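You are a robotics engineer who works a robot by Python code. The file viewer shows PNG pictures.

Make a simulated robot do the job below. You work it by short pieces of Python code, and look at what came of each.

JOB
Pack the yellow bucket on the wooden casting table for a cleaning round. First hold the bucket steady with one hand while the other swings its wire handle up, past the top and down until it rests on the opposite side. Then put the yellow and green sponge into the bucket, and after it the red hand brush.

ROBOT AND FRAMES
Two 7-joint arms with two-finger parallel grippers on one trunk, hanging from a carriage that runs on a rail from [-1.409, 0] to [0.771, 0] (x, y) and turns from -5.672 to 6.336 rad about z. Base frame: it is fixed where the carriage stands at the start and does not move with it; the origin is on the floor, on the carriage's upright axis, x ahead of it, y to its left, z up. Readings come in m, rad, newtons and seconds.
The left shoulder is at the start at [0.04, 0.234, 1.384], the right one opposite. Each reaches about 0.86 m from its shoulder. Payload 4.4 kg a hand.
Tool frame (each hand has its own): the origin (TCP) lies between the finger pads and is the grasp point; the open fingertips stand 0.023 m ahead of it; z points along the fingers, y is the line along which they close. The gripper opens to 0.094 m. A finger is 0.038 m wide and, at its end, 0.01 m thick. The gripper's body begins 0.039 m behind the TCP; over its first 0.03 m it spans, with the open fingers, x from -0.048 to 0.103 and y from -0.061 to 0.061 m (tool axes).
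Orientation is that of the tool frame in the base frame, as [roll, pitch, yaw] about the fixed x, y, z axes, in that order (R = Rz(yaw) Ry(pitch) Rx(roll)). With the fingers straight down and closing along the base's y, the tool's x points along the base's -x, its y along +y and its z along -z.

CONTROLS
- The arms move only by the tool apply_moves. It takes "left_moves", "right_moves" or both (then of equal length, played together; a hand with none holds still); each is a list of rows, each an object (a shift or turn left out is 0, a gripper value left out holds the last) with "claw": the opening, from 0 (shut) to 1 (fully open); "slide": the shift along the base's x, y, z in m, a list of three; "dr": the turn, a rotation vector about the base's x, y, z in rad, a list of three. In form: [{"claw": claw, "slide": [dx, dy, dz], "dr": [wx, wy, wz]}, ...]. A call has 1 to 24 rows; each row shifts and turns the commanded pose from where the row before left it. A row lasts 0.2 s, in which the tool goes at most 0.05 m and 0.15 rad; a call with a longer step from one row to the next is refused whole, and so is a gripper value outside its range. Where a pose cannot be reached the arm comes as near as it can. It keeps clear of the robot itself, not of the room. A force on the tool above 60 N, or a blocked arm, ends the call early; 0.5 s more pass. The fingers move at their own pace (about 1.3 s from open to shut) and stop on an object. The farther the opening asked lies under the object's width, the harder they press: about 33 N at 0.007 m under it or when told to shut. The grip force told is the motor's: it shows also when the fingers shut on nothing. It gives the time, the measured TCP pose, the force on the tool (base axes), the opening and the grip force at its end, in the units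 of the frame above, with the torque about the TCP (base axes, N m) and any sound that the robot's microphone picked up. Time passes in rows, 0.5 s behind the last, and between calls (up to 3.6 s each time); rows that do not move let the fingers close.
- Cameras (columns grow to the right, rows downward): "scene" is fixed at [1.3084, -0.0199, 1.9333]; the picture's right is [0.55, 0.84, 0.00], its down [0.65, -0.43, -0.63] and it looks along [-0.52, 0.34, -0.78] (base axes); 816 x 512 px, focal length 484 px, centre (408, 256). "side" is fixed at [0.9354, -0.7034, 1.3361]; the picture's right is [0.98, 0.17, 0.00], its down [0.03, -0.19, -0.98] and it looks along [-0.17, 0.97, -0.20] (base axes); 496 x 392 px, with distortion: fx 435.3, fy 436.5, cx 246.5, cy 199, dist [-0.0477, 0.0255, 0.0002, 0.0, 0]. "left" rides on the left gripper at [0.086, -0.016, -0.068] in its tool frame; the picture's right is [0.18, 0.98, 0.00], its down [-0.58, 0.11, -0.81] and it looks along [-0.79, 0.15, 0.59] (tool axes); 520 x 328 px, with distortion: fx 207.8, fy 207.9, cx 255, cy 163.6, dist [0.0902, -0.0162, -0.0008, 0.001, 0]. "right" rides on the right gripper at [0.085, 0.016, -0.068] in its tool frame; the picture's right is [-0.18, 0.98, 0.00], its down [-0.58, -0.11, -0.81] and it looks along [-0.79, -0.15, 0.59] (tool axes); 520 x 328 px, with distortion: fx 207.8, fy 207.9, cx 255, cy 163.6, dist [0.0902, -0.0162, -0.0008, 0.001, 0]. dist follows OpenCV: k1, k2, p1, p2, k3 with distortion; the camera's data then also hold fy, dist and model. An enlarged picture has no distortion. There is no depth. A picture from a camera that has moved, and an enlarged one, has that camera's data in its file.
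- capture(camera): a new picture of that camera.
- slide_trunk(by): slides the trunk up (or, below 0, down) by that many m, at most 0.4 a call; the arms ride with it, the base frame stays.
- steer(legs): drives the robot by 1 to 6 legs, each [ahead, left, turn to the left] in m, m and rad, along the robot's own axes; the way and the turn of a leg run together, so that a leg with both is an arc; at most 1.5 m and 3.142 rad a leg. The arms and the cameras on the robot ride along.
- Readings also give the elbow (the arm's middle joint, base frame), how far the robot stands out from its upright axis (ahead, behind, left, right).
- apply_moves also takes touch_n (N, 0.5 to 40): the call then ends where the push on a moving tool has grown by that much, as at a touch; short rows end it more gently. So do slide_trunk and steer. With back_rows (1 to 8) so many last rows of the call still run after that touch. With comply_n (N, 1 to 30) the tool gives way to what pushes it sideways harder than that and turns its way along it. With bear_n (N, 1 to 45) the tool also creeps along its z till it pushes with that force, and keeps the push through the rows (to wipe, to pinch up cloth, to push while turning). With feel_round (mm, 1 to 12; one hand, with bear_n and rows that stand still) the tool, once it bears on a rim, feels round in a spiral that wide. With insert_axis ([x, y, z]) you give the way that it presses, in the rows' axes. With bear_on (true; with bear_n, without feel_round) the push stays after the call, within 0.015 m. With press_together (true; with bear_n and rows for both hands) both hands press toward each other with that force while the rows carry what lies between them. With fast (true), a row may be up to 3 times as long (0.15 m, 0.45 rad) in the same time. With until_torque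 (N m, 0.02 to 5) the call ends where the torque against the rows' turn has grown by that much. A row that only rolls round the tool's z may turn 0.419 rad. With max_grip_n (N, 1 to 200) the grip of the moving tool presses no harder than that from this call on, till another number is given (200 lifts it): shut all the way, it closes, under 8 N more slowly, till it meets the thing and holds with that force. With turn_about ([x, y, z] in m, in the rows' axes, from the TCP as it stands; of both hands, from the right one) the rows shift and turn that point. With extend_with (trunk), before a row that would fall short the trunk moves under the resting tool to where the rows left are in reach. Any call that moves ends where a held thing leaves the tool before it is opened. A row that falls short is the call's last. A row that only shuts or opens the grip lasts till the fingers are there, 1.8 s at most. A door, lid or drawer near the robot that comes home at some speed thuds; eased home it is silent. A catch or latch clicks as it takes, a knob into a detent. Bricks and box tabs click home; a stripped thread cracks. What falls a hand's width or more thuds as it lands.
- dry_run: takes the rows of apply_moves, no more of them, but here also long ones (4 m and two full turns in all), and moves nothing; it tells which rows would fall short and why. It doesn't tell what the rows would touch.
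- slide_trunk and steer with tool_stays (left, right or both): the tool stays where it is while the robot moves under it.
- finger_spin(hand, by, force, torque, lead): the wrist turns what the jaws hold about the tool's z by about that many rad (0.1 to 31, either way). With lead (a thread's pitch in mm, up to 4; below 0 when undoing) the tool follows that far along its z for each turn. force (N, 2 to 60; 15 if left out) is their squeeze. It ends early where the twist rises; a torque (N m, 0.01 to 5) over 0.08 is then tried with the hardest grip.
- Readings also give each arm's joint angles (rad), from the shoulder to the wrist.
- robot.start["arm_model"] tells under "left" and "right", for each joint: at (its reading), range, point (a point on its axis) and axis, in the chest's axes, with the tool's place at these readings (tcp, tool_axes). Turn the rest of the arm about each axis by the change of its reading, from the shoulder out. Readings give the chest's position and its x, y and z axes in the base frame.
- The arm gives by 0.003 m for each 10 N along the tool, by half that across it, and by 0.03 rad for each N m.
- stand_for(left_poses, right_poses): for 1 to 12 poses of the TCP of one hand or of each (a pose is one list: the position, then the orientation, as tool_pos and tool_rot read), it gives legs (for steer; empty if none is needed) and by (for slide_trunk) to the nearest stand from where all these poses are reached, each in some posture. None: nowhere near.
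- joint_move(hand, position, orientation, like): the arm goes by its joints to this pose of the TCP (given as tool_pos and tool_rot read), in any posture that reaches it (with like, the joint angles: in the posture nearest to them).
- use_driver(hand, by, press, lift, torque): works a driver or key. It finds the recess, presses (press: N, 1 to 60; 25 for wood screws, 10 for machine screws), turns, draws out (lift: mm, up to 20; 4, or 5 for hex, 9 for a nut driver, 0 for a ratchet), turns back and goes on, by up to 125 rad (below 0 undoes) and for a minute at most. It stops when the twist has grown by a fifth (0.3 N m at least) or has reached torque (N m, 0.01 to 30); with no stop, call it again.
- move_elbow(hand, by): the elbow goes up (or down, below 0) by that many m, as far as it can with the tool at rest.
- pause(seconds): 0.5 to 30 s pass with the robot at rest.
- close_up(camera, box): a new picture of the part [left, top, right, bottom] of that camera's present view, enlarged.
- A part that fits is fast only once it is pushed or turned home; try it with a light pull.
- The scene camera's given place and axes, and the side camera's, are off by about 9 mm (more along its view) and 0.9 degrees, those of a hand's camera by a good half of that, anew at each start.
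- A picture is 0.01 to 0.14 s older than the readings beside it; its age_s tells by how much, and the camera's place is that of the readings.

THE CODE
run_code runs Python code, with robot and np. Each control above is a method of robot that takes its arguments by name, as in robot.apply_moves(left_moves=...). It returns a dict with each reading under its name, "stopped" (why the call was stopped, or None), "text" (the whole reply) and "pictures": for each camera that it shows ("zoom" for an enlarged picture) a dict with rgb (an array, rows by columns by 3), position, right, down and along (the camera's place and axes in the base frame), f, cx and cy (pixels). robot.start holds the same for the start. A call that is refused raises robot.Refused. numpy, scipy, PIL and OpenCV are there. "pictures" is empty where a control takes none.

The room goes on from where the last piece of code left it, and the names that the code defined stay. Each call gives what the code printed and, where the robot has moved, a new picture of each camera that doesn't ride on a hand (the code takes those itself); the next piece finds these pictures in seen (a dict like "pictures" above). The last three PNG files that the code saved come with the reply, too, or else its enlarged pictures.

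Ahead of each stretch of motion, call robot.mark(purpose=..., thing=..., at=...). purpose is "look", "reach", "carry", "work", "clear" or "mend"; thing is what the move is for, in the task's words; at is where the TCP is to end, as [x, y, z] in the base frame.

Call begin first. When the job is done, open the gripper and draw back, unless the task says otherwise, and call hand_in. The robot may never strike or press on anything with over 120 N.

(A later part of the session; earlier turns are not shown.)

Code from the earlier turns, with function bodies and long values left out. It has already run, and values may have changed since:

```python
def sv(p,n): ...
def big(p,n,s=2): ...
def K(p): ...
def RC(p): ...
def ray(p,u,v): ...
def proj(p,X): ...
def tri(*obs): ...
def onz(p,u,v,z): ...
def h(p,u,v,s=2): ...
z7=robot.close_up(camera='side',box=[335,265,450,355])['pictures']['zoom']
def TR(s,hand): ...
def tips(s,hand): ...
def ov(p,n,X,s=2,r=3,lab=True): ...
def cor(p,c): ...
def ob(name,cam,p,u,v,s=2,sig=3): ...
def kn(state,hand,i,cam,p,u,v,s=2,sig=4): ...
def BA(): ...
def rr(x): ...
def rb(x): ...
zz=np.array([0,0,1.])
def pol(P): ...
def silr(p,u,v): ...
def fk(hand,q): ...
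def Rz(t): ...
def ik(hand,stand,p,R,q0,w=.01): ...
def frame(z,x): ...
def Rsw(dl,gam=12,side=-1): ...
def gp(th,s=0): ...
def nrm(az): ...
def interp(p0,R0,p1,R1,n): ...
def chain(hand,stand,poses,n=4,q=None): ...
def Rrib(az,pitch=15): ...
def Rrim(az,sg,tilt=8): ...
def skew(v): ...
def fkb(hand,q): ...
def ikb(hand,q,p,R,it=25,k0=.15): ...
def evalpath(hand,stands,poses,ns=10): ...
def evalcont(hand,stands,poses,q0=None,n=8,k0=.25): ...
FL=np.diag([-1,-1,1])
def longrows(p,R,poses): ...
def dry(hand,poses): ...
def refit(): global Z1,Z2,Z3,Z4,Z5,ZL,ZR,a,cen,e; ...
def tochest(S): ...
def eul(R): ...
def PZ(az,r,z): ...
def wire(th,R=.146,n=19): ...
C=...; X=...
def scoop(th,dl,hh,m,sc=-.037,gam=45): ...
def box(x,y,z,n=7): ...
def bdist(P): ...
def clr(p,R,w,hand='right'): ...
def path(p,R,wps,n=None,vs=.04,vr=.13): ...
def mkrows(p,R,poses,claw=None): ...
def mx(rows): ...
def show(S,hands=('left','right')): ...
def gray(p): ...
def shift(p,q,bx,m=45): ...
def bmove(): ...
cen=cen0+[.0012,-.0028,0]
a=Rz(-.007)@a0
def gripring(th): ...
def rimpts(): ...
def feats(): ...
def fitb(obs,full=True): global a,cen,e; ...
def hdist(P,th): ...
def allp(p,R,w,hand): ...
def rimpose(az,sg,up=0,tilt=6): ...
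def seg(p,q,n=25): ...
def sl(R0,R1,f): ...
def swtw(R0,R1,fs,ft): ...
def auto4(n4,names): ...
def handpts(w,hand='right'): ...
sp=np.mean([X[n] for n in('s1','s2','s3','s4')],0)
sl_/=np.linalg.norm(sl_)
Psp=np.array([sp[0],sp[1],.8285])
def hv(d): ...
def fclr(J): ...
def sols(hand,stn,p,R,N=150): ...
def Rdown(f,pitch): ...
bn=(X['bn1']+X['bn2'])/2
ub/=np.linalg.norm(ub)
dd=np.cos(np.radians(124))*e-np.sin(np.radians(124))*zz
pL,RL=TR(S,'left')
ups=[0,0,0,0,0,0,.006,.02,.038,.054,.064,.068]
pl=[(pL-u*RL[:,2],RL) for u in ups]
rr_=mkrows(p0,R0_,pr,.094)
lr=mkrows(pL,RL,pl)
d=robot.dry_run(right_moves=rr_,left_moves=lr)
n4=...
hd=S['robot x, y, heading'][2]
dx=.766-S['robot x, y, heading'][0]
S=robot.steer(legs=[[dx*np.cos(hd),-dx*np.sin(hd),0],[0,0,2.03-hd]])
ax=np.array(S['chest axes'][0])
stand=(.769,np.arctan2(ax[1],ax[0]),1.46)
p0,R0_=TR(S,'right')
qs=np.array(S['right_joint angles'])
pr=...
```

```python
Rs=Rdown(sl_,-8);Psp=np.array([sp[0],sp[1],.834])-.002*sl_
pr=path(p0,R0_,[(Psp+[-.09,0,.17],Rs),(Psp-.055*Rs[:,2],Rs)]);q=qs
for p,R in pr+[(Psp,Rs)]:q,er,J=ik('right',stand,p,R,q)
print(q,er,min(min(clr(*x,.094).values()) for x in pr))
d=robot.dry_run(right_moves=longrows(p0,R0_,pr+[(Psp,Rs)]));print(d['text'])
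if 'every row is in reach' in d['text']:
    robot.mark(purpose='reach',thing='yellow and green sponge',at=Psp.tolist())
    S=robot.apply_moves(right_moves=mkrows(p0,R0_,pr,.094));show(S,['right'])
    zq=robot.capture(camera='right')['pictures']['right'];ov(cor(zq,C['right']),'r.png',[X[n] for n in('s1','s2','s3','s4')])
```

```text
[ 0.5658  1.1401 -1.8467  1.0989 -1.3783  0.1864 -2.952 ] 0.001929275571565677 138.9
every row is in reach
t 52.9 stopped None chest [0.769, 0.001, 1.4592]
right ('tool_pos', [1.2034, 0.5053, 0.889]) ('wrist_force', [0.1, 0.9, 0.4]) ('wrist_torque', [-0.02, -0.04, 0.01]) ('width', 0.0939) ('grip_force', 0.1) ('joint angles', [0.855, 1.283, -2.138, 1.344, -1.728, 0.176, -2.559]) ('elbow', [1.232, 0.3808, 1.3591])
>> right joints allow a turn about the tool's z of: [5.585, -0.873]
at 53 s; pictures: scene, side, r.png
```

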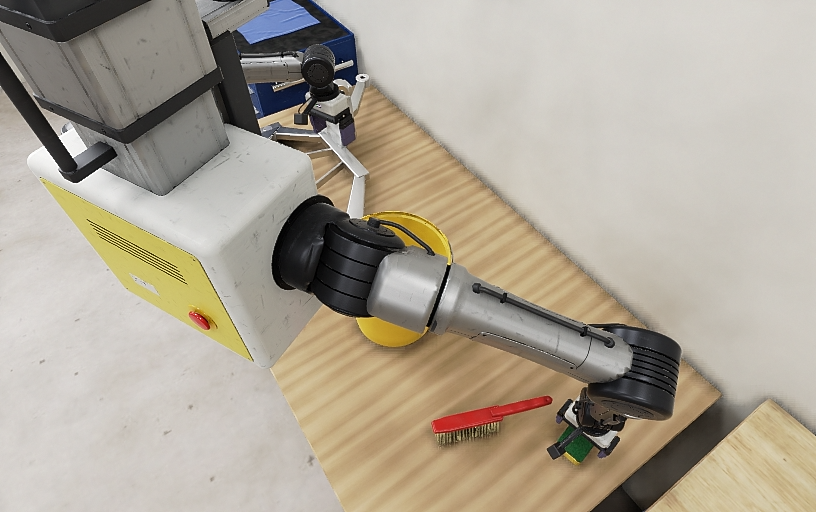

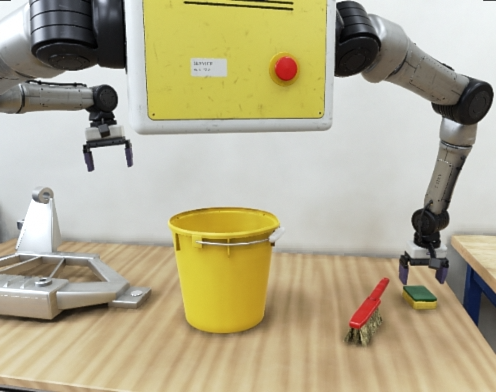

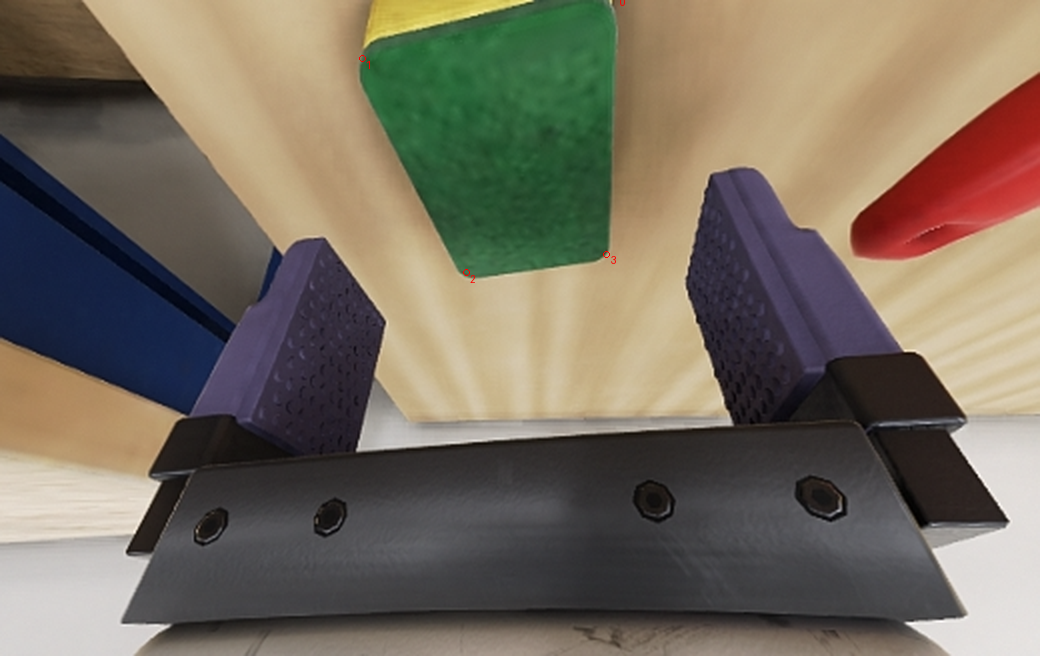

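```python
pd=[(Psp-u*Rs[:,2],Rs) for u in (.043,.026,.011,.003,0)]
S=robot.apply_moves(right_moves=mkrows(*TR(S,'right'),pd,[.084,.082,.082,.08,.076])+[dict(claw=.45)]*2,max_grip_n=10);show(S,['right'])
zq=robot.capture(camera='right')['pictures']['right'];ov(cor(zq,C['right']),'r.png',[X[n] for n in('s1','s2','s3','s4')])
PG,RGs=TR(S,'right')
ssn=np.cross(sl_,zz);SPT=(box((-.033,.033),(-.048,.048),(-.0305,0),6)@np.array([ssn,sl_,zz])+sp-PG)@RGs
f=hv(165);Rin=Rdown(f,-3);Pin=np.r_[cen[:2],.843]+.03*f
print(clr(Pin,Rin,.076),bdist(SPT@Rin.T+Pin).min(),(SPT@Rin.T+Pin)[:,2].min())
top=Pin+[0,0,.285]-.008*f
pr=path(PG,RGs,[(PG+[0,0,.09],RGs),(np.array([1.07,.48,1.09]),sl(RGs,Rin,.3)),(np.array([.86,.42,1.15]),sl(RGs,Rin,.7)),(top,Rin)])
print(mx(mkrows(PG,RGs,pr)),[round(1000*bdist(SPT@R.T+p).min()) for p,R in pr]);dry('right',pr+[(Pin,Rin)])
q=np.array(S['right_joint angles'])
for p,R in pr+interp(top,Rin,Pin,Rin,8):q,er,J=ik('right',stand,p,R,q);print(p.round(2),q.round(2),J[3].round(2),fclr(J))
```

```text
t 56.5 stopped None chest [0.7673, -0.0001, 1.4612]
right ('tool_pos', [1.2037, 0.5103, 0.836]) ('wrist_force', [-0.6, -0.6, 1.0]) ('wrist_torque', [0.02, -0.01, -0.01]) ('width', 0.053) ('grip_force', 6.1) ('joint angles', [0.59, 1.138, -1.892, 1.096, -1.306, 0.169, -3.0]) ('elbow', [1.207, 0.374, 1.3034])
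>> left_mean force: [0.4, -0.16, -0.29]
>> right_mean force: [-0.05, -0.02, 0.8]
>> right joints allow a turn about the tool's z of: [6.283, 0.0]
{'fm': np.float64(16.0), 'fp': np.float64(16.0), 'body': np.float64(32.8), 'cam': np.float64(21.7)} -0.0009203833816061593 0.8020796166183939
(22, np.float64(0.042), np.float64(0.073)) [404, 401, 397, 389, 367, 336, 302, 268, 235, 203, 168, 132, 97, 66, 47, 45, 45, 48, 51, 70, 70, 62]
right every row is in reach
[1.2  0.51 0.85] [ 0.66  1.18 -1.96  1.17 -1.43  0.17 -2.87] [1.22 0.38 1.32] 375
[1.2  0.51 0.88] [ 0.72  1.27 -1.97  1.3  -1.65  0.21 -2.67] [1.23 0.37 1.35] 376
[1.2  0.51 0.92] [ 0.77  1.37 -1.94  1.42 -1.78  0.28 -2.58] [1.25 0.36 1.38] 377
[1.2  0.51 0.95] [ 0.82  1.45 -1.92  1.53 -1.83  0.36 -2.6 ] [1.27 0.35 1.4 ] 377
[1.18 0.51 0.98] [ 0.86  1.53 -1.88  1.66 -1.9   0.45 -2.6 ] [1.28 0.34 1.42] 368
[1.16 0.5  1.02] [ 0.9   1.59 -1.84  1.79 -1.96  0.56 -2.59] [1.29 0.32 1.44] 353
[1.13 0.49 1.05] [ 0.94  1.62 -1.79  1.92 -2.01  0.67 -2.57] [1.29 0.32 1.45] 336
[1.1  0.49 1.07] [ 0.97  1.64 -1.75  2.03 -2.04  0.77 -2.54] [1.29 0.31 1.45] 318
[1.07 0.48 1.09] [ 1.    1.63 -1.72  2.11 -2.06  0.86 -2.53] [1.29 0.32 1.45] 302
[1.04 0.47 1.1 ] [ 1.02  1.6  -1.7   2.18 -2.07  0.94 -2.52] [1.29 0.33 1.45] 287
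[1.01 0.46 1.12] [ 1.04  1.56 -1.67  2.25 -2.09  1.02 -2.5 ] [1.28 0.34 1.44] 271
[0.97 0.45 1.13] [ 1.07  1.49 -1.66  2.31 -2.09  1.11 -2.48] [1.27 0.36 1.43] 256
[0.94 0.44 1.14] [ 1.09  1.41 -1.64  2.35 -2.09  1.19 -2.44] [1.25 0.38 1.42] 243
[0.9  0.43 1.15] [ 1.12  1.31 -1.63  2.38 -2.09  1.26 -2.41] [1.22 0.4  1.4 ] 231
[0.86 0.42 1.15] [ 1.13  1.2  -1.63  2.38 -2.09  1.33 -2.38] [1.19 0.43 1.39] 221
[0.83 0.41 1.15] [ 1.14  1.08 -1.62  2.37 -2.09  1.38 -2.35] [1.16 0.45 1.37] 214
[0.79 0.4  1.15] [ 1.15  0.96 -1.62  2.35 -2.08  1.42 -2.33] [1.12 0.47 1.36] 210
[0.76 0.39 1.15] [ 1.16  0.85 -1.63  2.31 -2.07  1.45 -2.32] [1.08 0.48 1.35] 209
[0.72 0.38 1.14] [ 1.16  0.73 -1.63  2.25 -2.07  1.47 -2.32] [1.04 0.49 1.34] 206
[0.69 0.37 1.14] [ 1.16  0.62 -1.64  2.18 -2.06  1.48 -2.33] [1.   0.49 1.33] 199
[0.67 0.36 1.13] [ 1.16  0.55 -1.64  2.13 -2.06  1.48 -2.35] [0.97 0.49 1.32] 194
[0.65 0.36 1.13] [ 1.16  0.51 -1.65  2.1  -2.06  1.48 -2.36] [0.96 0.49 1.32] 191
[0.65 0.36 1.09] [ 1.12  0.5  -1.7   2.04 -2.12  1.42 -2.38] [0.96 0.48 1.31] 164
[0.65 0.36 1.06] [ 1.08  0.49 -1.74  1.97 -2.17  1.35 -2.4 ] [0.95 0.48 1.29] 137
[0.65 0.36 1.02] [ 1.05  0.46 -1.79  1.89 -2.21  1.29 -2.41] [0.95 0.47 1.28] 110
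[0.65 0.36 0.99] [ 1.    0.44 -1.81  1.8  -2.25  1.23 -2.44] [0.94 0.46 1.26] 83
[0.65 0.36 0.95] [ 0.97  0.41 -1.86  1.7  -2.27  1.14 -2.45] [0.94 0.45 1.25] 59
[0.65 0.36 0.91] [ 0.92  0.37 -1.88  1.6  -2.3   1.08 -2.48] [0.93 0.44 1.24] 34
[0.65 0.36 0.88] [ 0.87  0.33 -1.89  1.47 -2.31  1.01 -2.51] [0.92 0.43 1.22] 12
[0.65 0.36 0.84] [ 0.82  0.28 -1.9   1.34 -2.31  0.94 -2.56] [0.91 0.41 1.2 ] -7
at 57 s; pictures: scene, side, r.png
```

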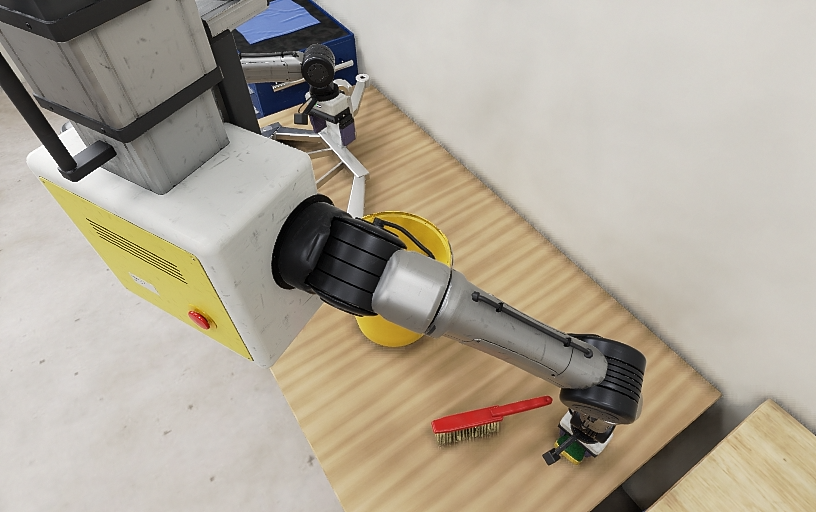

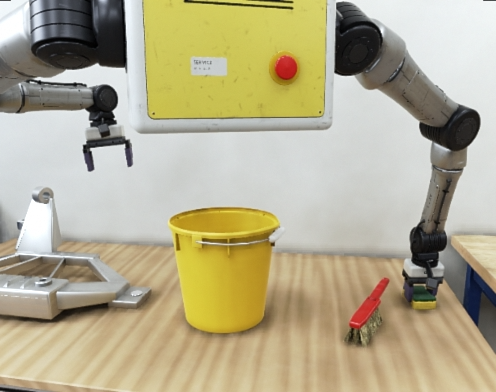

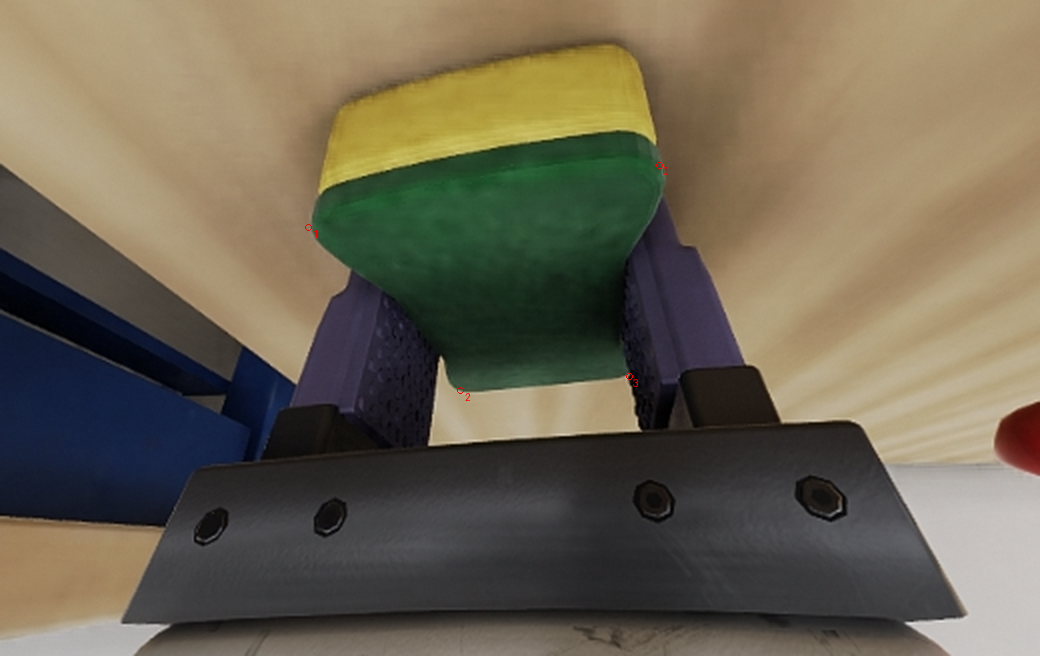

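```python
Pin[2]=.848;top=Pin+[0,0,.30]-.008*f
q,er,J=ik('right',stand,Pin,Rin,np.array([1.1,.09,-2.42,1.33,-2.05,.66,-2.35]));print(q,er,fclr(J))
for p,R in interp(Pin,Rin,top,Rin,20):q,er,J=ik('right',stand,p,R,q)
qtop=q;print(qtop,J[3])
mid=(np.array([1.10,.49,1.10]),sl(RGs,Rin,.25))
pr=path(PG,RGs,[(PG+[0,0,.09],RGs),mid]);q=np.array(S['right_joint angles']);print(mx(mkrows(PG,RGs,pr)))
for p,R in pr:q,er,J=ik('right',stand,p,R,q)
B,o=tochest(S)
for k in np.linspace(0,1,11):
    t,R,P=fk('right',q+(qtop-q)*k);t=B@t+o;R=B@R;print(t,R[:,2],round(1000*bdist(SPT@R.T+t).min()))
```

```text
[ 1.0997  0.1199 -2.3935  1.3549 -2.1107  0.6568 -2.2572] 4.451822915880407e-05 37
[ 1.6803  0.359  -2.1787  2.1298 -1.8534  1.0075 -2.1501] [0.8922 0.5112 1.4816]
(11, np.float64(0.035), np.float64(0.044))
[1.0982 0.49   1.1012] [-0.047   0.1095 -0.9929] 268
[1.0323 0.493  1.089 ] [-0.1209  0.0684 -0.9903] 204
[0.9681 0.4912 1.0843] [-0.1763  0.0257 -0.984 ] 142
[0.9074 0.4845 1.0856] [-0.2125 -0.0155 -0.977 ] 84
[0.8515 0.4731 1.0914] [-0.2296 -0.0519 -0.9719] 32
[0.8015 0.4578 1.1003] [-0.2289 -0.0797 -0.9702] 4
[0.758  0.4393 1.1109] [-0.2124 -0.0955 -0.9725] 6
[0.7214 0.4189 1.1218] [-0.1829 -0.0961 -0.9784] 23
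[0.6917 0.3977 1.1323] [-0.1436 -0.079  -0.9865] 50
[0.6686 0.3768 1.1415] [-0.0983 -0.0426 -0.9942] 65
[0.6516 0.3576 1.1492] [-0.0506  0.0135 -0.9986] 71
at 57 s; pictures: none, as the robot has not moved
```

```python
top=Pin+[0,0,.315]-.008*f;qtop,er,J=ik('right',stand,top,Rin,qtop)
mid=(np.array([1.03,.47,1.17]),sl(RGs,Rin,.35))
pr=path(PG,RGs,[(PG+[0,0,.09],RGs),mid],vs=.043);q=np.array(S['right_joint angles']);print(mx(mkrows(PG,RGs,pr)))
robot.mark(purpose='carry',thing='yellow and green sponge',at=Pin.tolist())
S=robot.apply_moves(right_moves=mkrows(PG,RGs,pr));show(S,['right'])
q=np.array(S['right_joint angles']);cc=[]
for k in np.linspace(0,1,21):
    t,R,P=fk('right',q+(qtop-q)*k);t=B@t+o;R=B@R;cc.append(round(1000*bdist(SPT@R.T+t).min()))
print(cc)
if S['stopped'] is None and S['right_width']>.047 and min(cc)>35:
    S=robot.joint_move(hand='right',position=top.tolist(),orientation=eul(Rin),like=qtop.tolist());show(S,['right'])
    zq=robot.capture(camera='right')['pictures']['right'];ov(cor(zq,C['right']),'r.png',rimpts(),lab=False,r=1)
    q=np.array(S['right_joint angles'])
    for p,R in interp(top,Rin,Pin,Rin,12):q,er,J=ik('right',stand,p,R,q)
    print(q,fclr(J))
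```

```text
(13, np.float64(0.041), np.float64(0.046))
t 59.7 stopped None chest [0.768, -0.0003, 1.459]
right ('tool_pos', [1.0269, 0.4691, 1.1679]) ('wrist_force', [-1.3, -0.3, -1.0]) ('wrist_torque', [-0.03, 0.04, 0.0]) ('width', 0.0466) ('grip_force', 7.4) ('joint angles', [1.129, 1.672, -1.621, 2.3, -1.96, 1.096, -2.532]) ('elbow', [1.2958, 0.3067, 1.4602])
>> right joints allow a turn about the tool's z of: [5.411, -0.349]
[203, 177, 153, 129, 107, 87, 71, 59, 55, 53, 51, 49, 50, 53, 59, 68, 75, 79, 82, 83, 81]
at 60 s; pictures: scene, side
```

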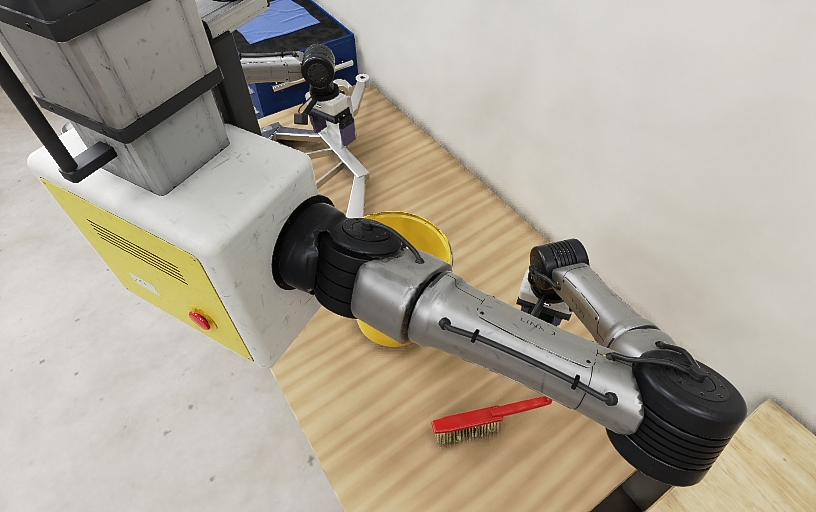

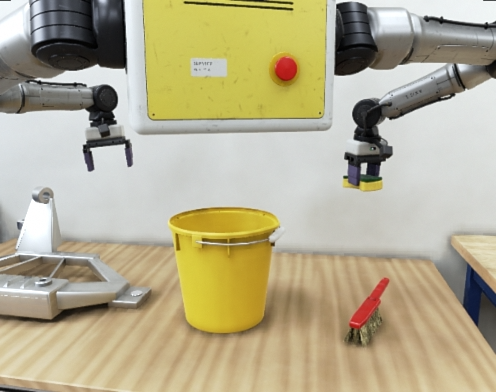

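```python
S=robot.joint_move(hand='right',position=top.tolist(),orientation=eul(Rin),like=qtop.tolist());show(S,['right'])
zq=robot.capture(camera='right')['pictures']['right'];ov(cor(zq,C['right']),'r.png',rimpts(),lab=False,r=1)
p,R=TR(S,'right')
zs=robot.close_up(camera='side',box=[160,130,300,265])['pictures']['zoom'];ov(cor(zs,C['side']),'s.png',np.r_[feats(),SPT@R.T+p],lab=False,r=1)
q=np.array(S['right_joint angles'])
for p,R in interp(top,Rin,Pin,Rin,12):q,er,J=ik('right',stand,p,R,q)
print(q,fclr(J))
```

```text
t 63.1 stopped None chest [0.768, -0.0004, 1.4593]
right ('tool_pos', [0.653, 0.3578, 1.1632]) ('wrist_force', [-0.1, -0.2, -0.2]) ('wrist_torque', [-0.06, -0.01, -0.01]) ('width', 0.0466) ('grip_force', 8.2) ('joint angles', [1.691, 0.38, -2.14, 2.152, -1.827, 1.047, -2.161]) ('elbow', [0.8973, 0.5135, 1.4833])
[ 1.0655  0.154  -2.3222  1.3551 -2.1366  0.7034 -2.3027] 31
at 63 s; pictures: scene, side, r.png, s.png
```

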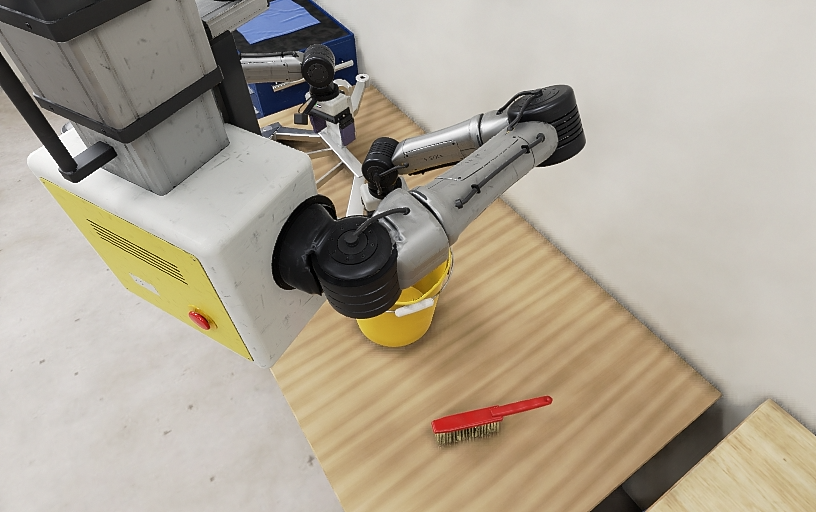

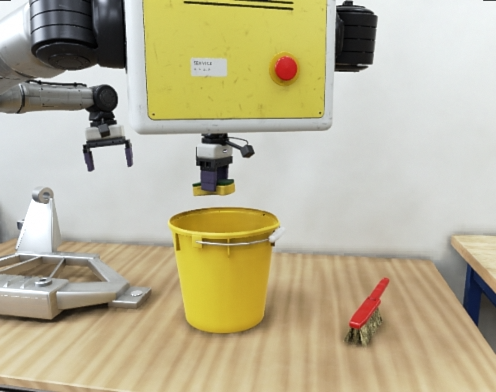

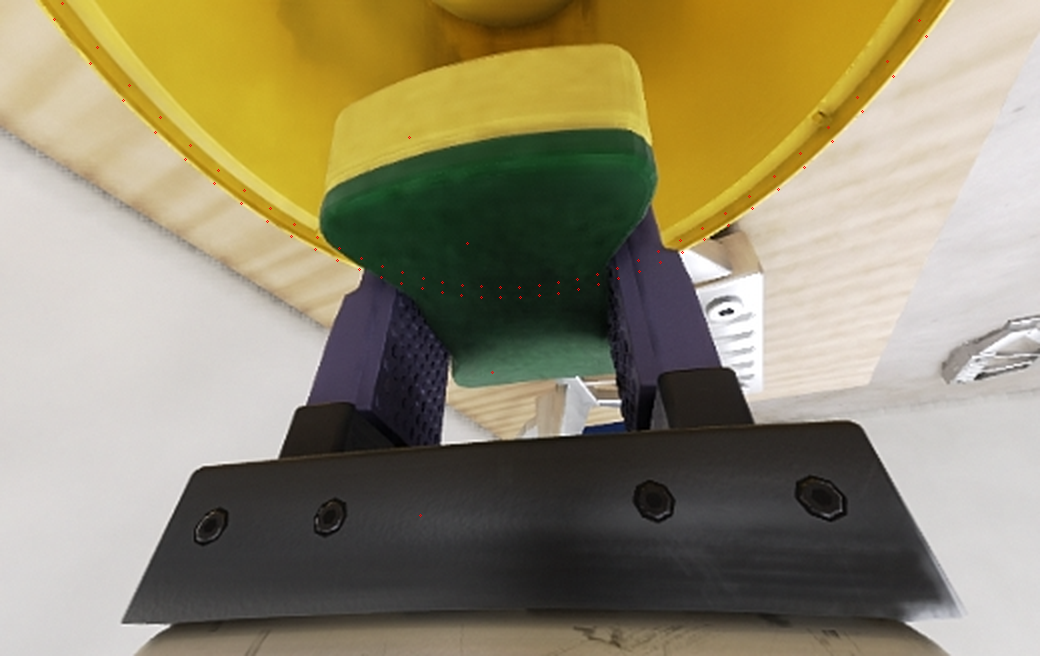

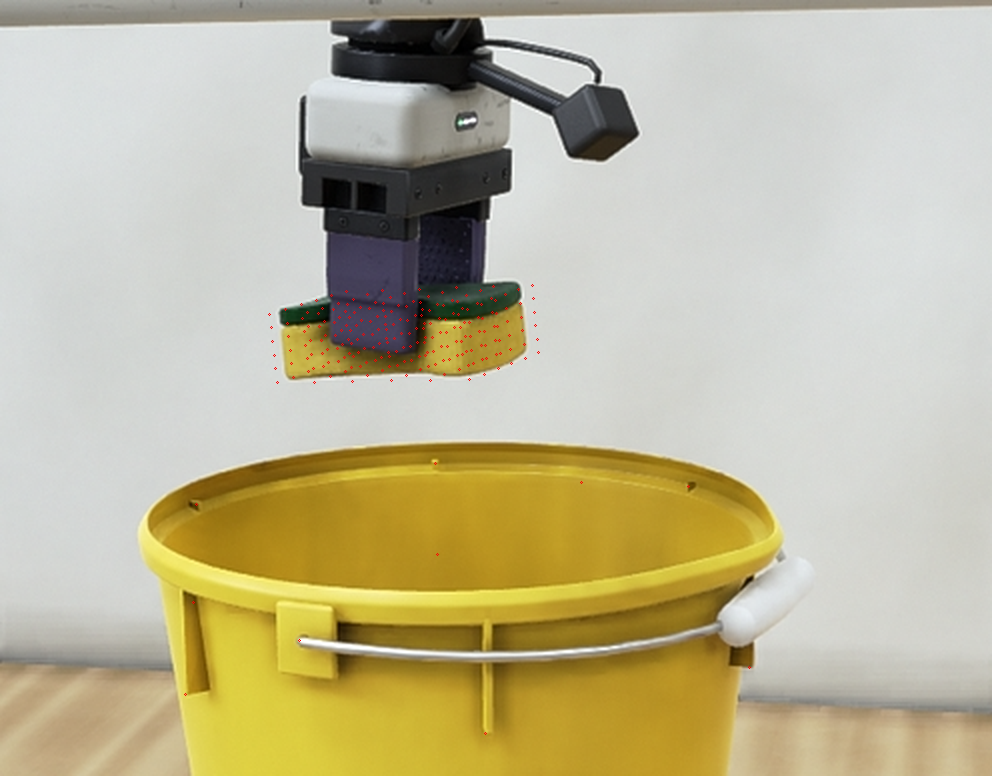

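```python
print([(z,pol(onz(*h(cor(n4,C['scene']),865,748),z))[0]) for z in (.802,.806,.81,.815)])
def joints(S,hand='right'):
    B,o=tochest(S);return fk(hand,np.array(S[hand+'_joint angles']))[2]@B.T+o
p0,R0_=TR(S,'right');low=Pin+[0,0,.055]
pr=path(p0,R0_,[(low,Rin)],vs=.04)
S=robot.apply_moves(right_moves=mkrows(p0,R0_,pr));show(S,['right']);print(fclr(joints(S)))
q=np.array(S['right_joint angles']);stand=(S['chest position'][0],stand[1],S['chest position'][2])
for p,R in interp(low,Rin,Pin,Rin,4):q,er,J=ik('right',stand,p,R,q)
print(q,fclr(J))
zq=robot.capture(camera='right')['pictures']['right'];ov(cor(zq,C['right']),'r.png',[PZ(k,.101,.805) for k in range(0,360,5)],lab=False,r=1)
zs=robot.close_up(camera='side',box=[160,130,320,275])['pictures']['zoom'];ov(cor(zs,C['side']),'s.png',feats(),lab=False,r=2)
```

```text
[(0.802, np.float64(0.1029)), (0.806, np.float64(0.1)), (0.81, np.float64(0.0971)), (0.815, np.float64(0.0934))]
t 65.6 stopped None chest [0.7686, -0.0001, 1.4593]
right ('tool_pos', [0.6466, 0.3577, 0.9021]) ('wrist_force', [0.2, -1.0, -0.4]) ('wrist_torque', [0.01, 0.01, 0.02]) ('width', 0.0466) ('grip_force', 8.1) ('joint angles', [1.108, 0.262, -2.194, 1.559, -2.194, 0.867, -2.293]) ('elbow', [0.8805, 0.4601, 1.2784])
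>> right joints allow a turn about the tool's z of: [6.109, -0.873]
50
[ 1.0093  0.203  -2.2095  1.3589 -2.1807  0.7747 -2.3703] 21
at 66 s; pictures: scene, side, r.png, s.png
```

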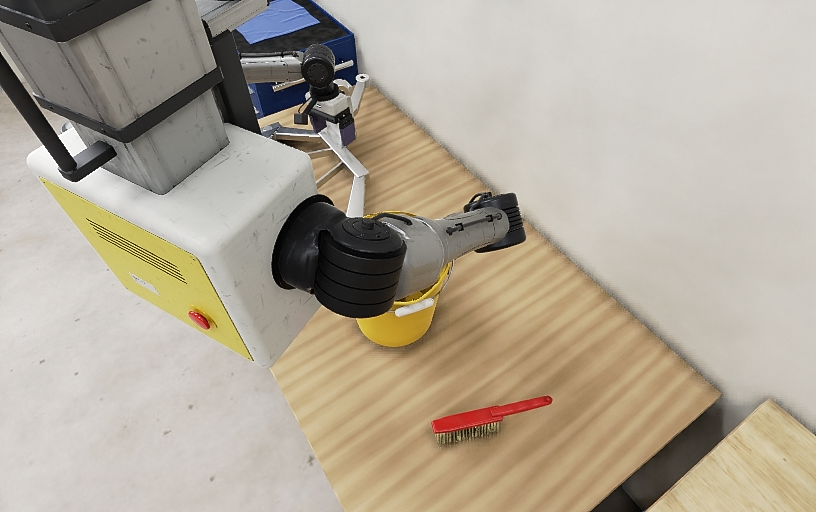

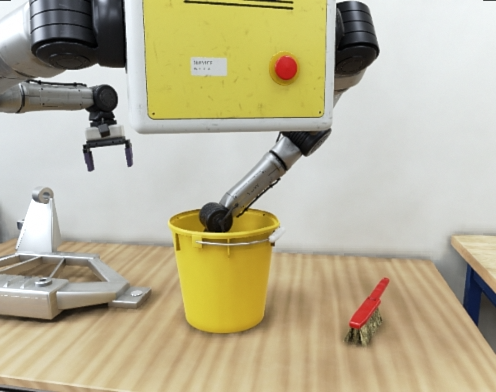

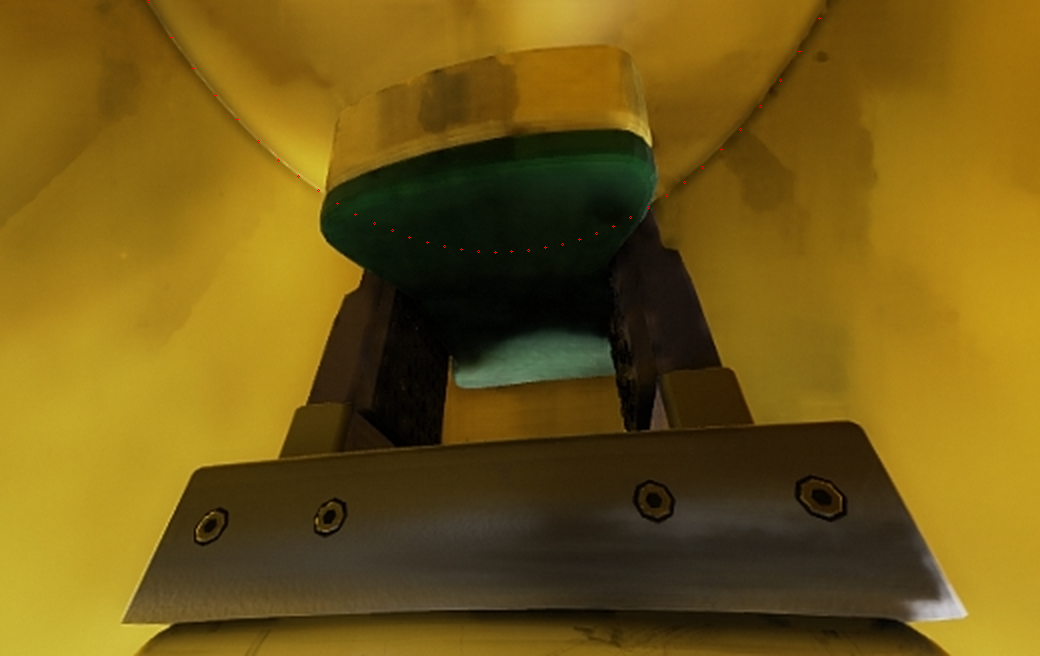

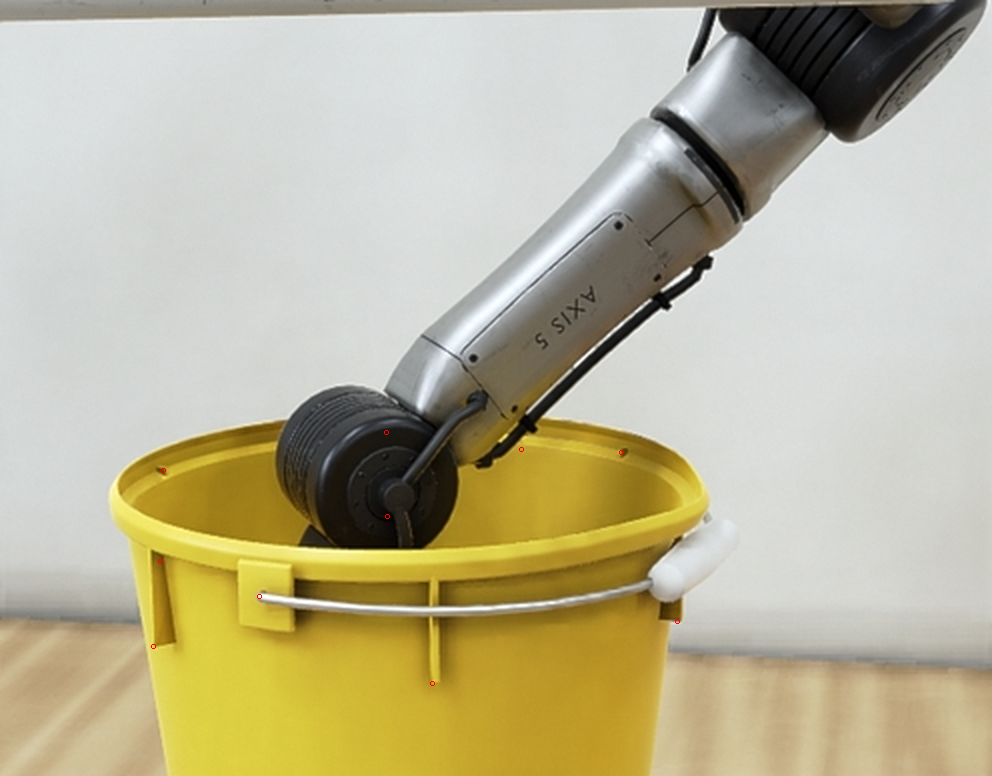

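```python
Pin[2]=.847;Rin=Rdown(f,-2)
pd=[(Pin+u*zz,Rin) for u in (.044,.029,.015,.005,0)]
S=robot.apply_moves(right_moves=mkrows(*TR(S,'right'),pd)+[dict(claw=.076/.094)]);show(S,['right']);print(fclr(joints(S)))
zq=robot.capture(camera='right')['pictures']['right'];ov(cor(zq,C['right']),'r.png',[PZ(k,.101,.805) for k in range(0,360,5)],lab=False,r=1)
zs=robot.close_up(camera='side',box=[160,130,320,275])['pictures']['zoom'];ov(cor(zs,C['side']),'s.png',feats(),lab=False,r=2)
# brush model
vb=np.cross(zz,ub);TB=.7995
def bpt(t,v,z):P=bn+t*ub+v*vb;P[2]=z;return P
BR=np.array([bpt(t,v,z) for t in np.linspace(-.002,.15,9) for v,z in [(-.018,.858),(.018,.858),(-.018,.843),(.018,.843),(-.026,.8),(.026,.8)]]+[bpt(t,.012*np.cos(k),.857+(t-.14)*.055+.009*np.sin(k)) for t in np.linspace(.14,.279,9) for k in np.arange(8)*np.pi/4])
ov(cor(z7,C['side']),'b.png',BR,lab=False,r=2)
```

```text
t 67.4 stopped None chest [0.7686, -0.0002, 1.4593]
right ('tool_pos', [0.6449, 0.363, 0.8485]) ('wrist_force', [0.2, -0.7, 0.4]) ('wrist_torque', [0.0, 0.0, -0.02]) ('width', 0.0763) ('grip_force', 0.1) ('joint angles', [1.011, 0.195, -2.211, 1.34, -2.147, 0.775, -2.402]) ('elbow', [0.8629, 0.4321, 1.248])
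>> right joints allow a turn about the tool's z of: [6.109, -0.698]
22
at 67 s; pictures: scene, side, r.png, s.png, b.png
```

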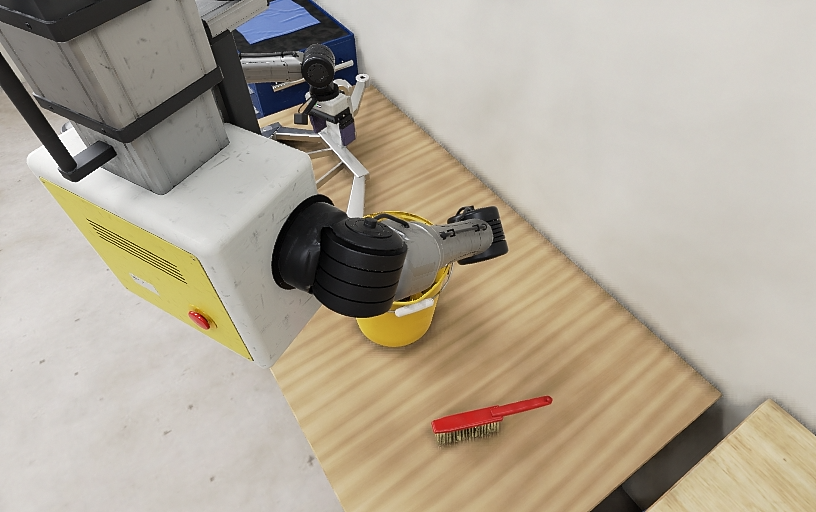

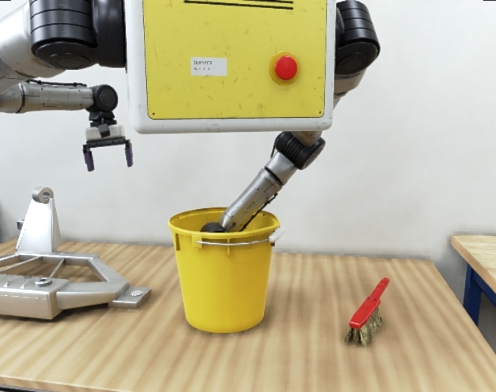

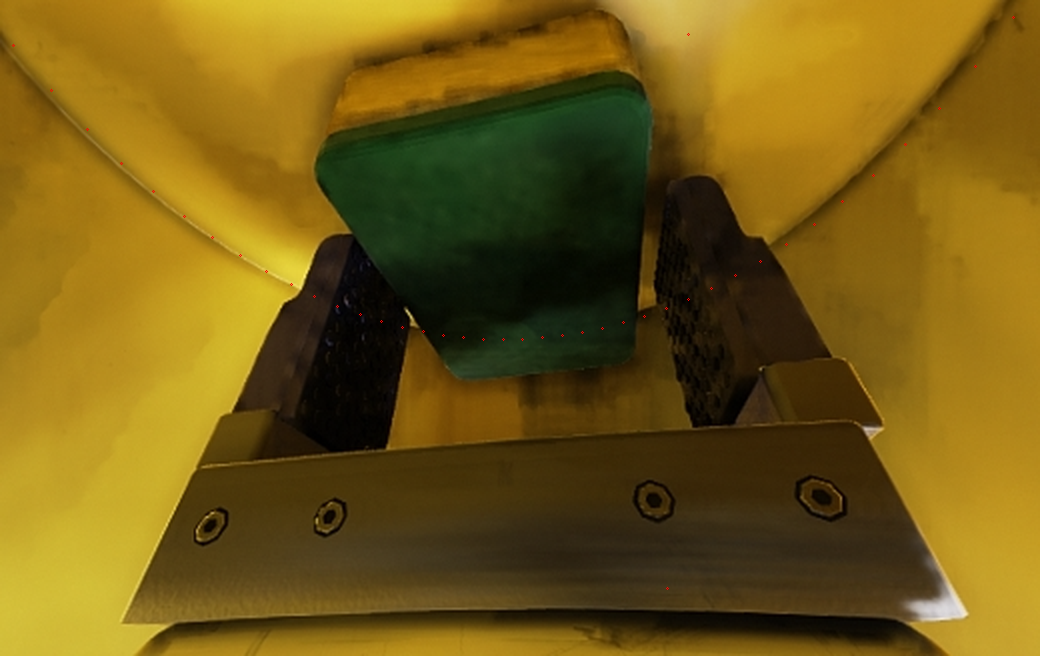

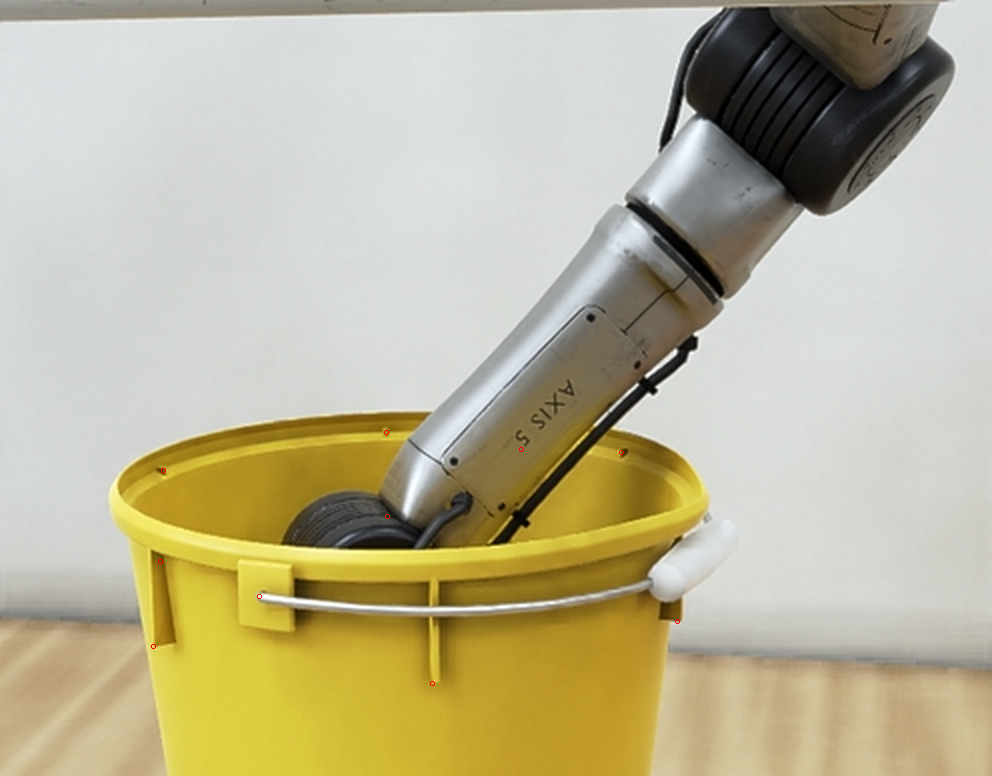

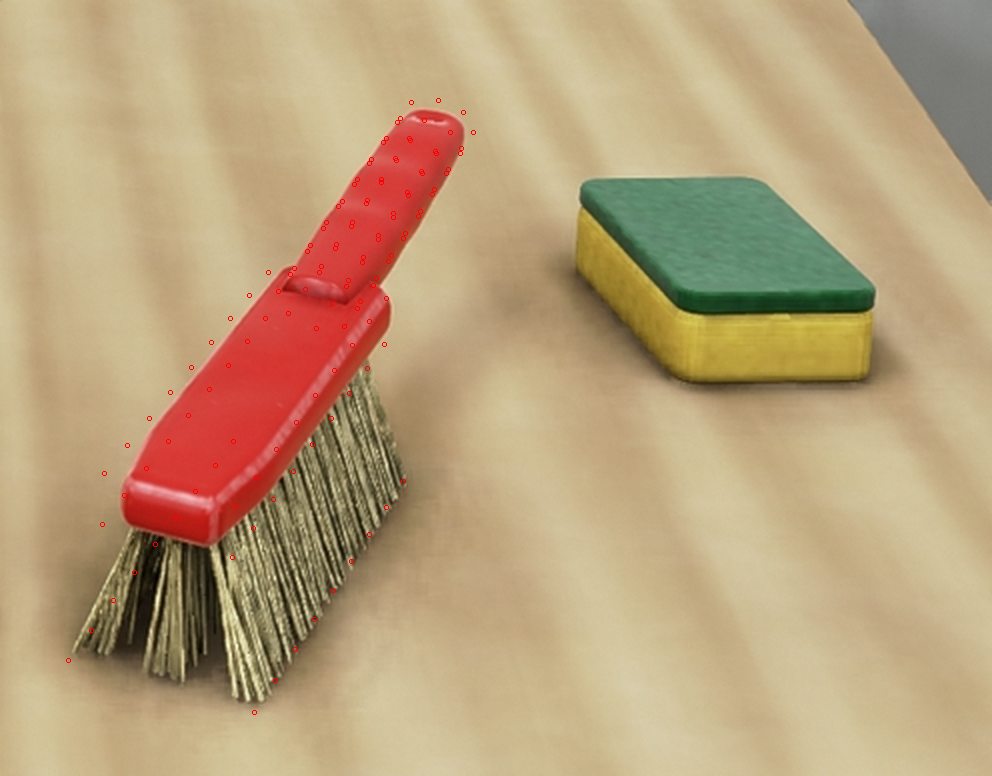

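```python
spc=[onz(*h(cor(zq,C['right']),*q),.8355) for q in [(318,170),(645,92),(633,362),(458,377)]];print(np.array(spc),np.mean(spc,0))
SPW=np.array([ (1-u)*((1-v)*spc[0]+v*spc[1])+u*((1-v)*spc[3]+v*spc[2]) for u in np.linspace(-.03,1.03,25) for v in np.linspace(-.04,1.04,15)])
BRI=np.array([bpt(t,v,.8) for t in np.linspace(0,.15,60) for v in np.linspace(-.026,.026,12)])
def place(fa,phi,r0,Pb,Rb,up=0):
    g=hv(fa);ph=np.radians(phi);u2=g*np.cos(ph)+zz*np.sin(ph);v2=np.cross(zz,g);M=np.c_[u2,v2,np.cross(u2,v2)]@np.array([ub,vb,zz])
    o0=bpt(0,0,.8);o1=np.r_[cen[:2],.805+up]+r0*g
    return M@(Pb-o0)+o1,M@Rb
def held(Pts,Pb,Rb,p,R):return (Pts-Pb)@Rb@R.T+p
for pitch in (10,15,20):
  Pb=bpt(.183,0,.862);Rb=Rdown(ub,pitch)@FL
  for fa,phi,r0 in [(160,42,-.052),(160,41,-.055),(140,42,-.052)]:
    p,R=place(fa,phi,r0,Pb,Rb);W=held(BR,Pb,Rb,p,R);d=bdist(W)*1000
    q,m,J=sols('right',stand,p,R,400);c=np.array([min(fclr(j),round(1000*(bdist(j[5:6])[0]-.06))) for j in J]);ok=np.where((q[:,4]<0))[0];i=ok[np.abs(q[ok,2]+2.).argmin()]
    Wb=held(BRI,Pb,Rb,p,R);nb=R@Rb.T@zz
    print(pitch,fa,phi,r0,p.round(3),'nose',d[:4].min().round(),'tail',d[-8:].min().round(),W[-8:,2].max().round(3),'sponge',(-1000*((SPW-Wb[0])@nb).max()).round(),{k:float(v) for k,v in clr(p,R,.05).items()},[int(c[np.abs(q[:,2]-t).argmin()]) for t in (-2.3,-2,-1.7)],q[i].round(2))
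```

```text
[[0.6955 0.3816 0.8355]
 [0.6827 0.3234 0.8355]
 [0.5949 0.344  0.8355]
 [0.6123 0.4027 0.8355]] [0.6464 0.3629 0.8355]
Traceback (most recent call last):
  File "code55", line 14, in <module>
    q,m,J=sols('right',stand,p,R,400);c=np.array([min(fclr(j),round(1000*(bdist(j[5:6])[0]-.06))) for j in J]);ok=np.where((q[:,4]<0))[0];i=ok[np.abs(q[ok,2]+2.).argmin()]
                                                                                                                                               ~~~~~~~~~~~~~~~~~~~~~~~~~^^
ValueError: attempt to get argmin of an empty sequence
at 67 s; pictures: none, as the robot has not moved
```

```python
for pitch in (12,20):
  Pb=bpt(.183,0,.862);Rb=Rdown(ub,pitch)@FL
  for fa,phi,r0 in [(165,42,-.052),(165,41,-.055),(145,42,-.052),(120,42,-.052)]:
    p,R=place(fa,phi,r0,Pb,Rb);W=held(BR,Pb,Rb,p,R);d=bdist(W)*1000
    out=[]
    for q0 in ([1.2,.3,-2.3,1.9,-2.1,.5,.7],[1.0,.5,-1.9,1.9,-2.3,.7,.7],[.8,.6,-1.6,1.9,-2.4,.9,.7]):
        q,er,j=ik('right',stand,p,R,np.array(q0));out.append((min(fclr(j),round(1000*(bdist(j[5:6])[0]-.06))),round(er,3),q.round(2)))
    Wb=held(BRI,Pb,Rb,p,R);nb=R@Rb.T@zz
    print(pitch,fa,phi,r0,p.round(3),'nose',d[:4].min().round(),'tail',d[-8:].min().round(),W[-8:,2].max().round(3),'sponge',(-1000*((SPW-Wb[0])@nb).max()).round(),{k:float(v) for k,v in clr(p,R,.05).items()})
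    for x in out:print('     ',*x)
```

```text
12 165 42 -0.052 [0.634 0.363 0.974] nose 13.0 tail 9.0 1.046 sponge 0.0 {'fm': 40.8, 'fp': 40.8, 'body': 56.9, 'cam': 32.7}
      50 0.0 [ 1.03  0.51 -2.    1.86 -2.81  0.81  1.1 ]
      40 0.0 [ 0.88  0.55 -1.8   1.86 -2.78  0.87  0.9 ]
      32 0.0 [ 0.73  0.57 -1.61  1.86 -2.76  0.92  0.73]
12 165 41 -0.055 [0.634 0.363 0.972] nose 11.0 tail 8.0 1.044 sponge 1.0 {'fm': 40.7, 'fp': 40.7, 'body': 56.2, 'cam': 29.9}
      52 0.0 [ 1.04  0.5  -2.01  1.86 -2.79  0.82  1.09]
      41 0.0 [ 0.89  0.54 -1.81  1.86 -2.76  0.87  0.9 ]
      32 0.0 [ 0.74  0.56 -1.62  1.86 -2.74  0.93  0.73]
12 145 42 -0.052 [0.64  0.376 0.974] nose 13.0 tail 9.0 1.046 sponge -6.0 {'fm': 40.8, 'fp': 40.8, 'body': 56.9, 'cam': 32.7}
      61 0.041 [ 1.08  0.45 -2.05  1.86 -2.81  0.99  1.48]
      61 0.041 [ 1.08  0.46 -2.04  1.86 -2.81  0.99  1.47]
      61 0.041 [ 1.07  0.46 -2.03  1.86 -2.81  0.99  1.46]
12 120 42 -0.052 [0.653 0.389 0.974] nose 13.0 tail 9.0 1.046 sponge -10.0 {'fm': 40.8, 'fp': 40.8, 'body': 56.9, 'cam': 32.7}
      48 0.001 [ 1.16  0.37 -2.19  1.86 -2.81  1.2   2.02]
      49 0.001 [ 1.16  0.37 -2.19  1.86 -2.81  1.2   2.02]
      49 0.002 [ 1.15  0.37 -2.19  1.86 -2.81  1.2   2.01]
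20 165 42 -0.052 [0.634 0.363 0.974] nose 13.0 tail 9.0 1.046 sponge 0.0 {'fm': 41.9, 'fp': 41.9, 'body': 52.1, 'cam': 15.5}
      72 0.0 [ 1.14  0.43 -2.1   1.84 -2.61  0.84  1.09]
      58 0.0 [ 0.97  0.5  -1.87  1.84 -2.6   0.94  0.88]
      46 0.0 [ 0.8   0.53 -1.66  1.84 -2.61  1.03  0.7 ]
20 165 41 -0.055 [0.634 0.363 0.972] nose 11.0 tail 8.0 1.044 sponge 1.0 {'fm': 41.9, 'fp': 41.9, 'body': 51.4, 'cam': 12.2}
      73 0.0 [ 1.15  0.42 -2.11  1.83 -2.58  0.84  1.08]
      59 0.0 [ 0.98  0.49 -1.88  1.83 -2.58  0.95  0.87]
      46 0.0 [ 0.81  0.52 -1.66  1.83 -2.59  1.04  0.7 ]
20 145 42 -0.052 [0.64  0.376 0.974] nose 13.0 tail 9.0 1.046 sponge -6.0 {'fm': 41.9, 'fp': 41.9, 'body': 52.1, 'cam': 15.5}
      69 0.0 [ 1.09  0.44 -2.04  1.84 -2.66  1.    1.39]
      53 0.0 [ 0.9   0.5  -1.79  1.84 -2.69  1.1   1.18]
      40 0.0 [ 0.73  0.52 -1.57  1.84 -2.73  1.17  1.01]
20 120 42 -0.052 [0.653 0.389 0.974] nose 13.0 tail 9.0 1.046 sponge -10.0 {'fm': 41.9, 'fp': 41.9, 'body': 52.1, 'cam': 15.5}
      69 0.0 [ 1.05  0.44 -1.99  1.84 -2.67  1.2   1.77]
      49 0.0 [ 0.83  0.49 -1.71  1.84 -2.75  1.29  1.54]
      35 0.0 [ 0.67  0.5  -1.5   1.84 -2.81  1.35  1.39]
at 67 s; pictures: none, as the robot has not moved
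```

```python
Pb=bpt(.183,0,.861);Rb=Rdown(ub,15)@FL
p0,R0_=TR(S,'right')
p1=np.r_[cen[:2],1.10]+.005*f;R1_=sl(R0_,Rb,.08)
pa=path(p0,R0_,[(p0+[0,0,.15]-.005*f,R0_),(p1,R1_),(np.array([.80,.375,1.135]),sl(R0_,Rb,.35)),(np.array([.96,.405,1.08]),sl(R0_,Rb,.7)),(Pb-.1*Rb[:,2],sl(R0_,Rb,.96)),(Pb-.05*Rb[:,2],Rb)],n=24,vs=.045,vr=.14)
rows=mkrows(p0,R0_,pa,[.076]*8+[.055]*16);print(mx(rows));cc=[min(clr(*x,.076).values()) for x in pa];print(np.array(cc),min(hdist(allp(*x,.076,'right'),182).min() for x in pa))
d=robot.dry_run(right_moves=rows);print(d['text'])
if 'every row is in reach' in d['text'] and min(cc)>12 and mx(rows)[1]<.05 and mx(rows)[2]<.15:
    robot.mark(purpose='reach',thing='red hand brush',at=Pb.tolist())
    S=robot.apply_moves(right_moves=rows);show(S,['right'])
    zq=robot.capture(camera='right')['pictures']['right'];ov(cor(zq,C['right']),'r.png',BR,lab=False,r=1)
    zs=robot.close_up(camera='side',box=[160,130,320,275])['pictures']['zoom'];ov(cor(zs,C['side']),'s.png',feats(),lab=False,r=2)
```

```text
(24, np.float64(0.042), np.float64(0.106))
[ 27.2  29.9  32.8  35.8  41.2  55.1  69.7  80.5  75.8  57.   43.4  45.1
  43.9  50.   69.   92.6 118.  148.4 180.6 209.1 228.  234.7 234.4 232.7] 0.04399133070133351
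right hand would fall short: row 13, 14, 15, 16, 17, 18, 19, 20, 21, 22 (row 13: joint 3, 7 at its end (1 is at the shoulder); short by 0.005 m and 0.017 rad; another posture of the arm reaches the last pose; with extend_with the robot looks for a place from which the rows are in reach)
at 67 s; pictures: scene, side
```

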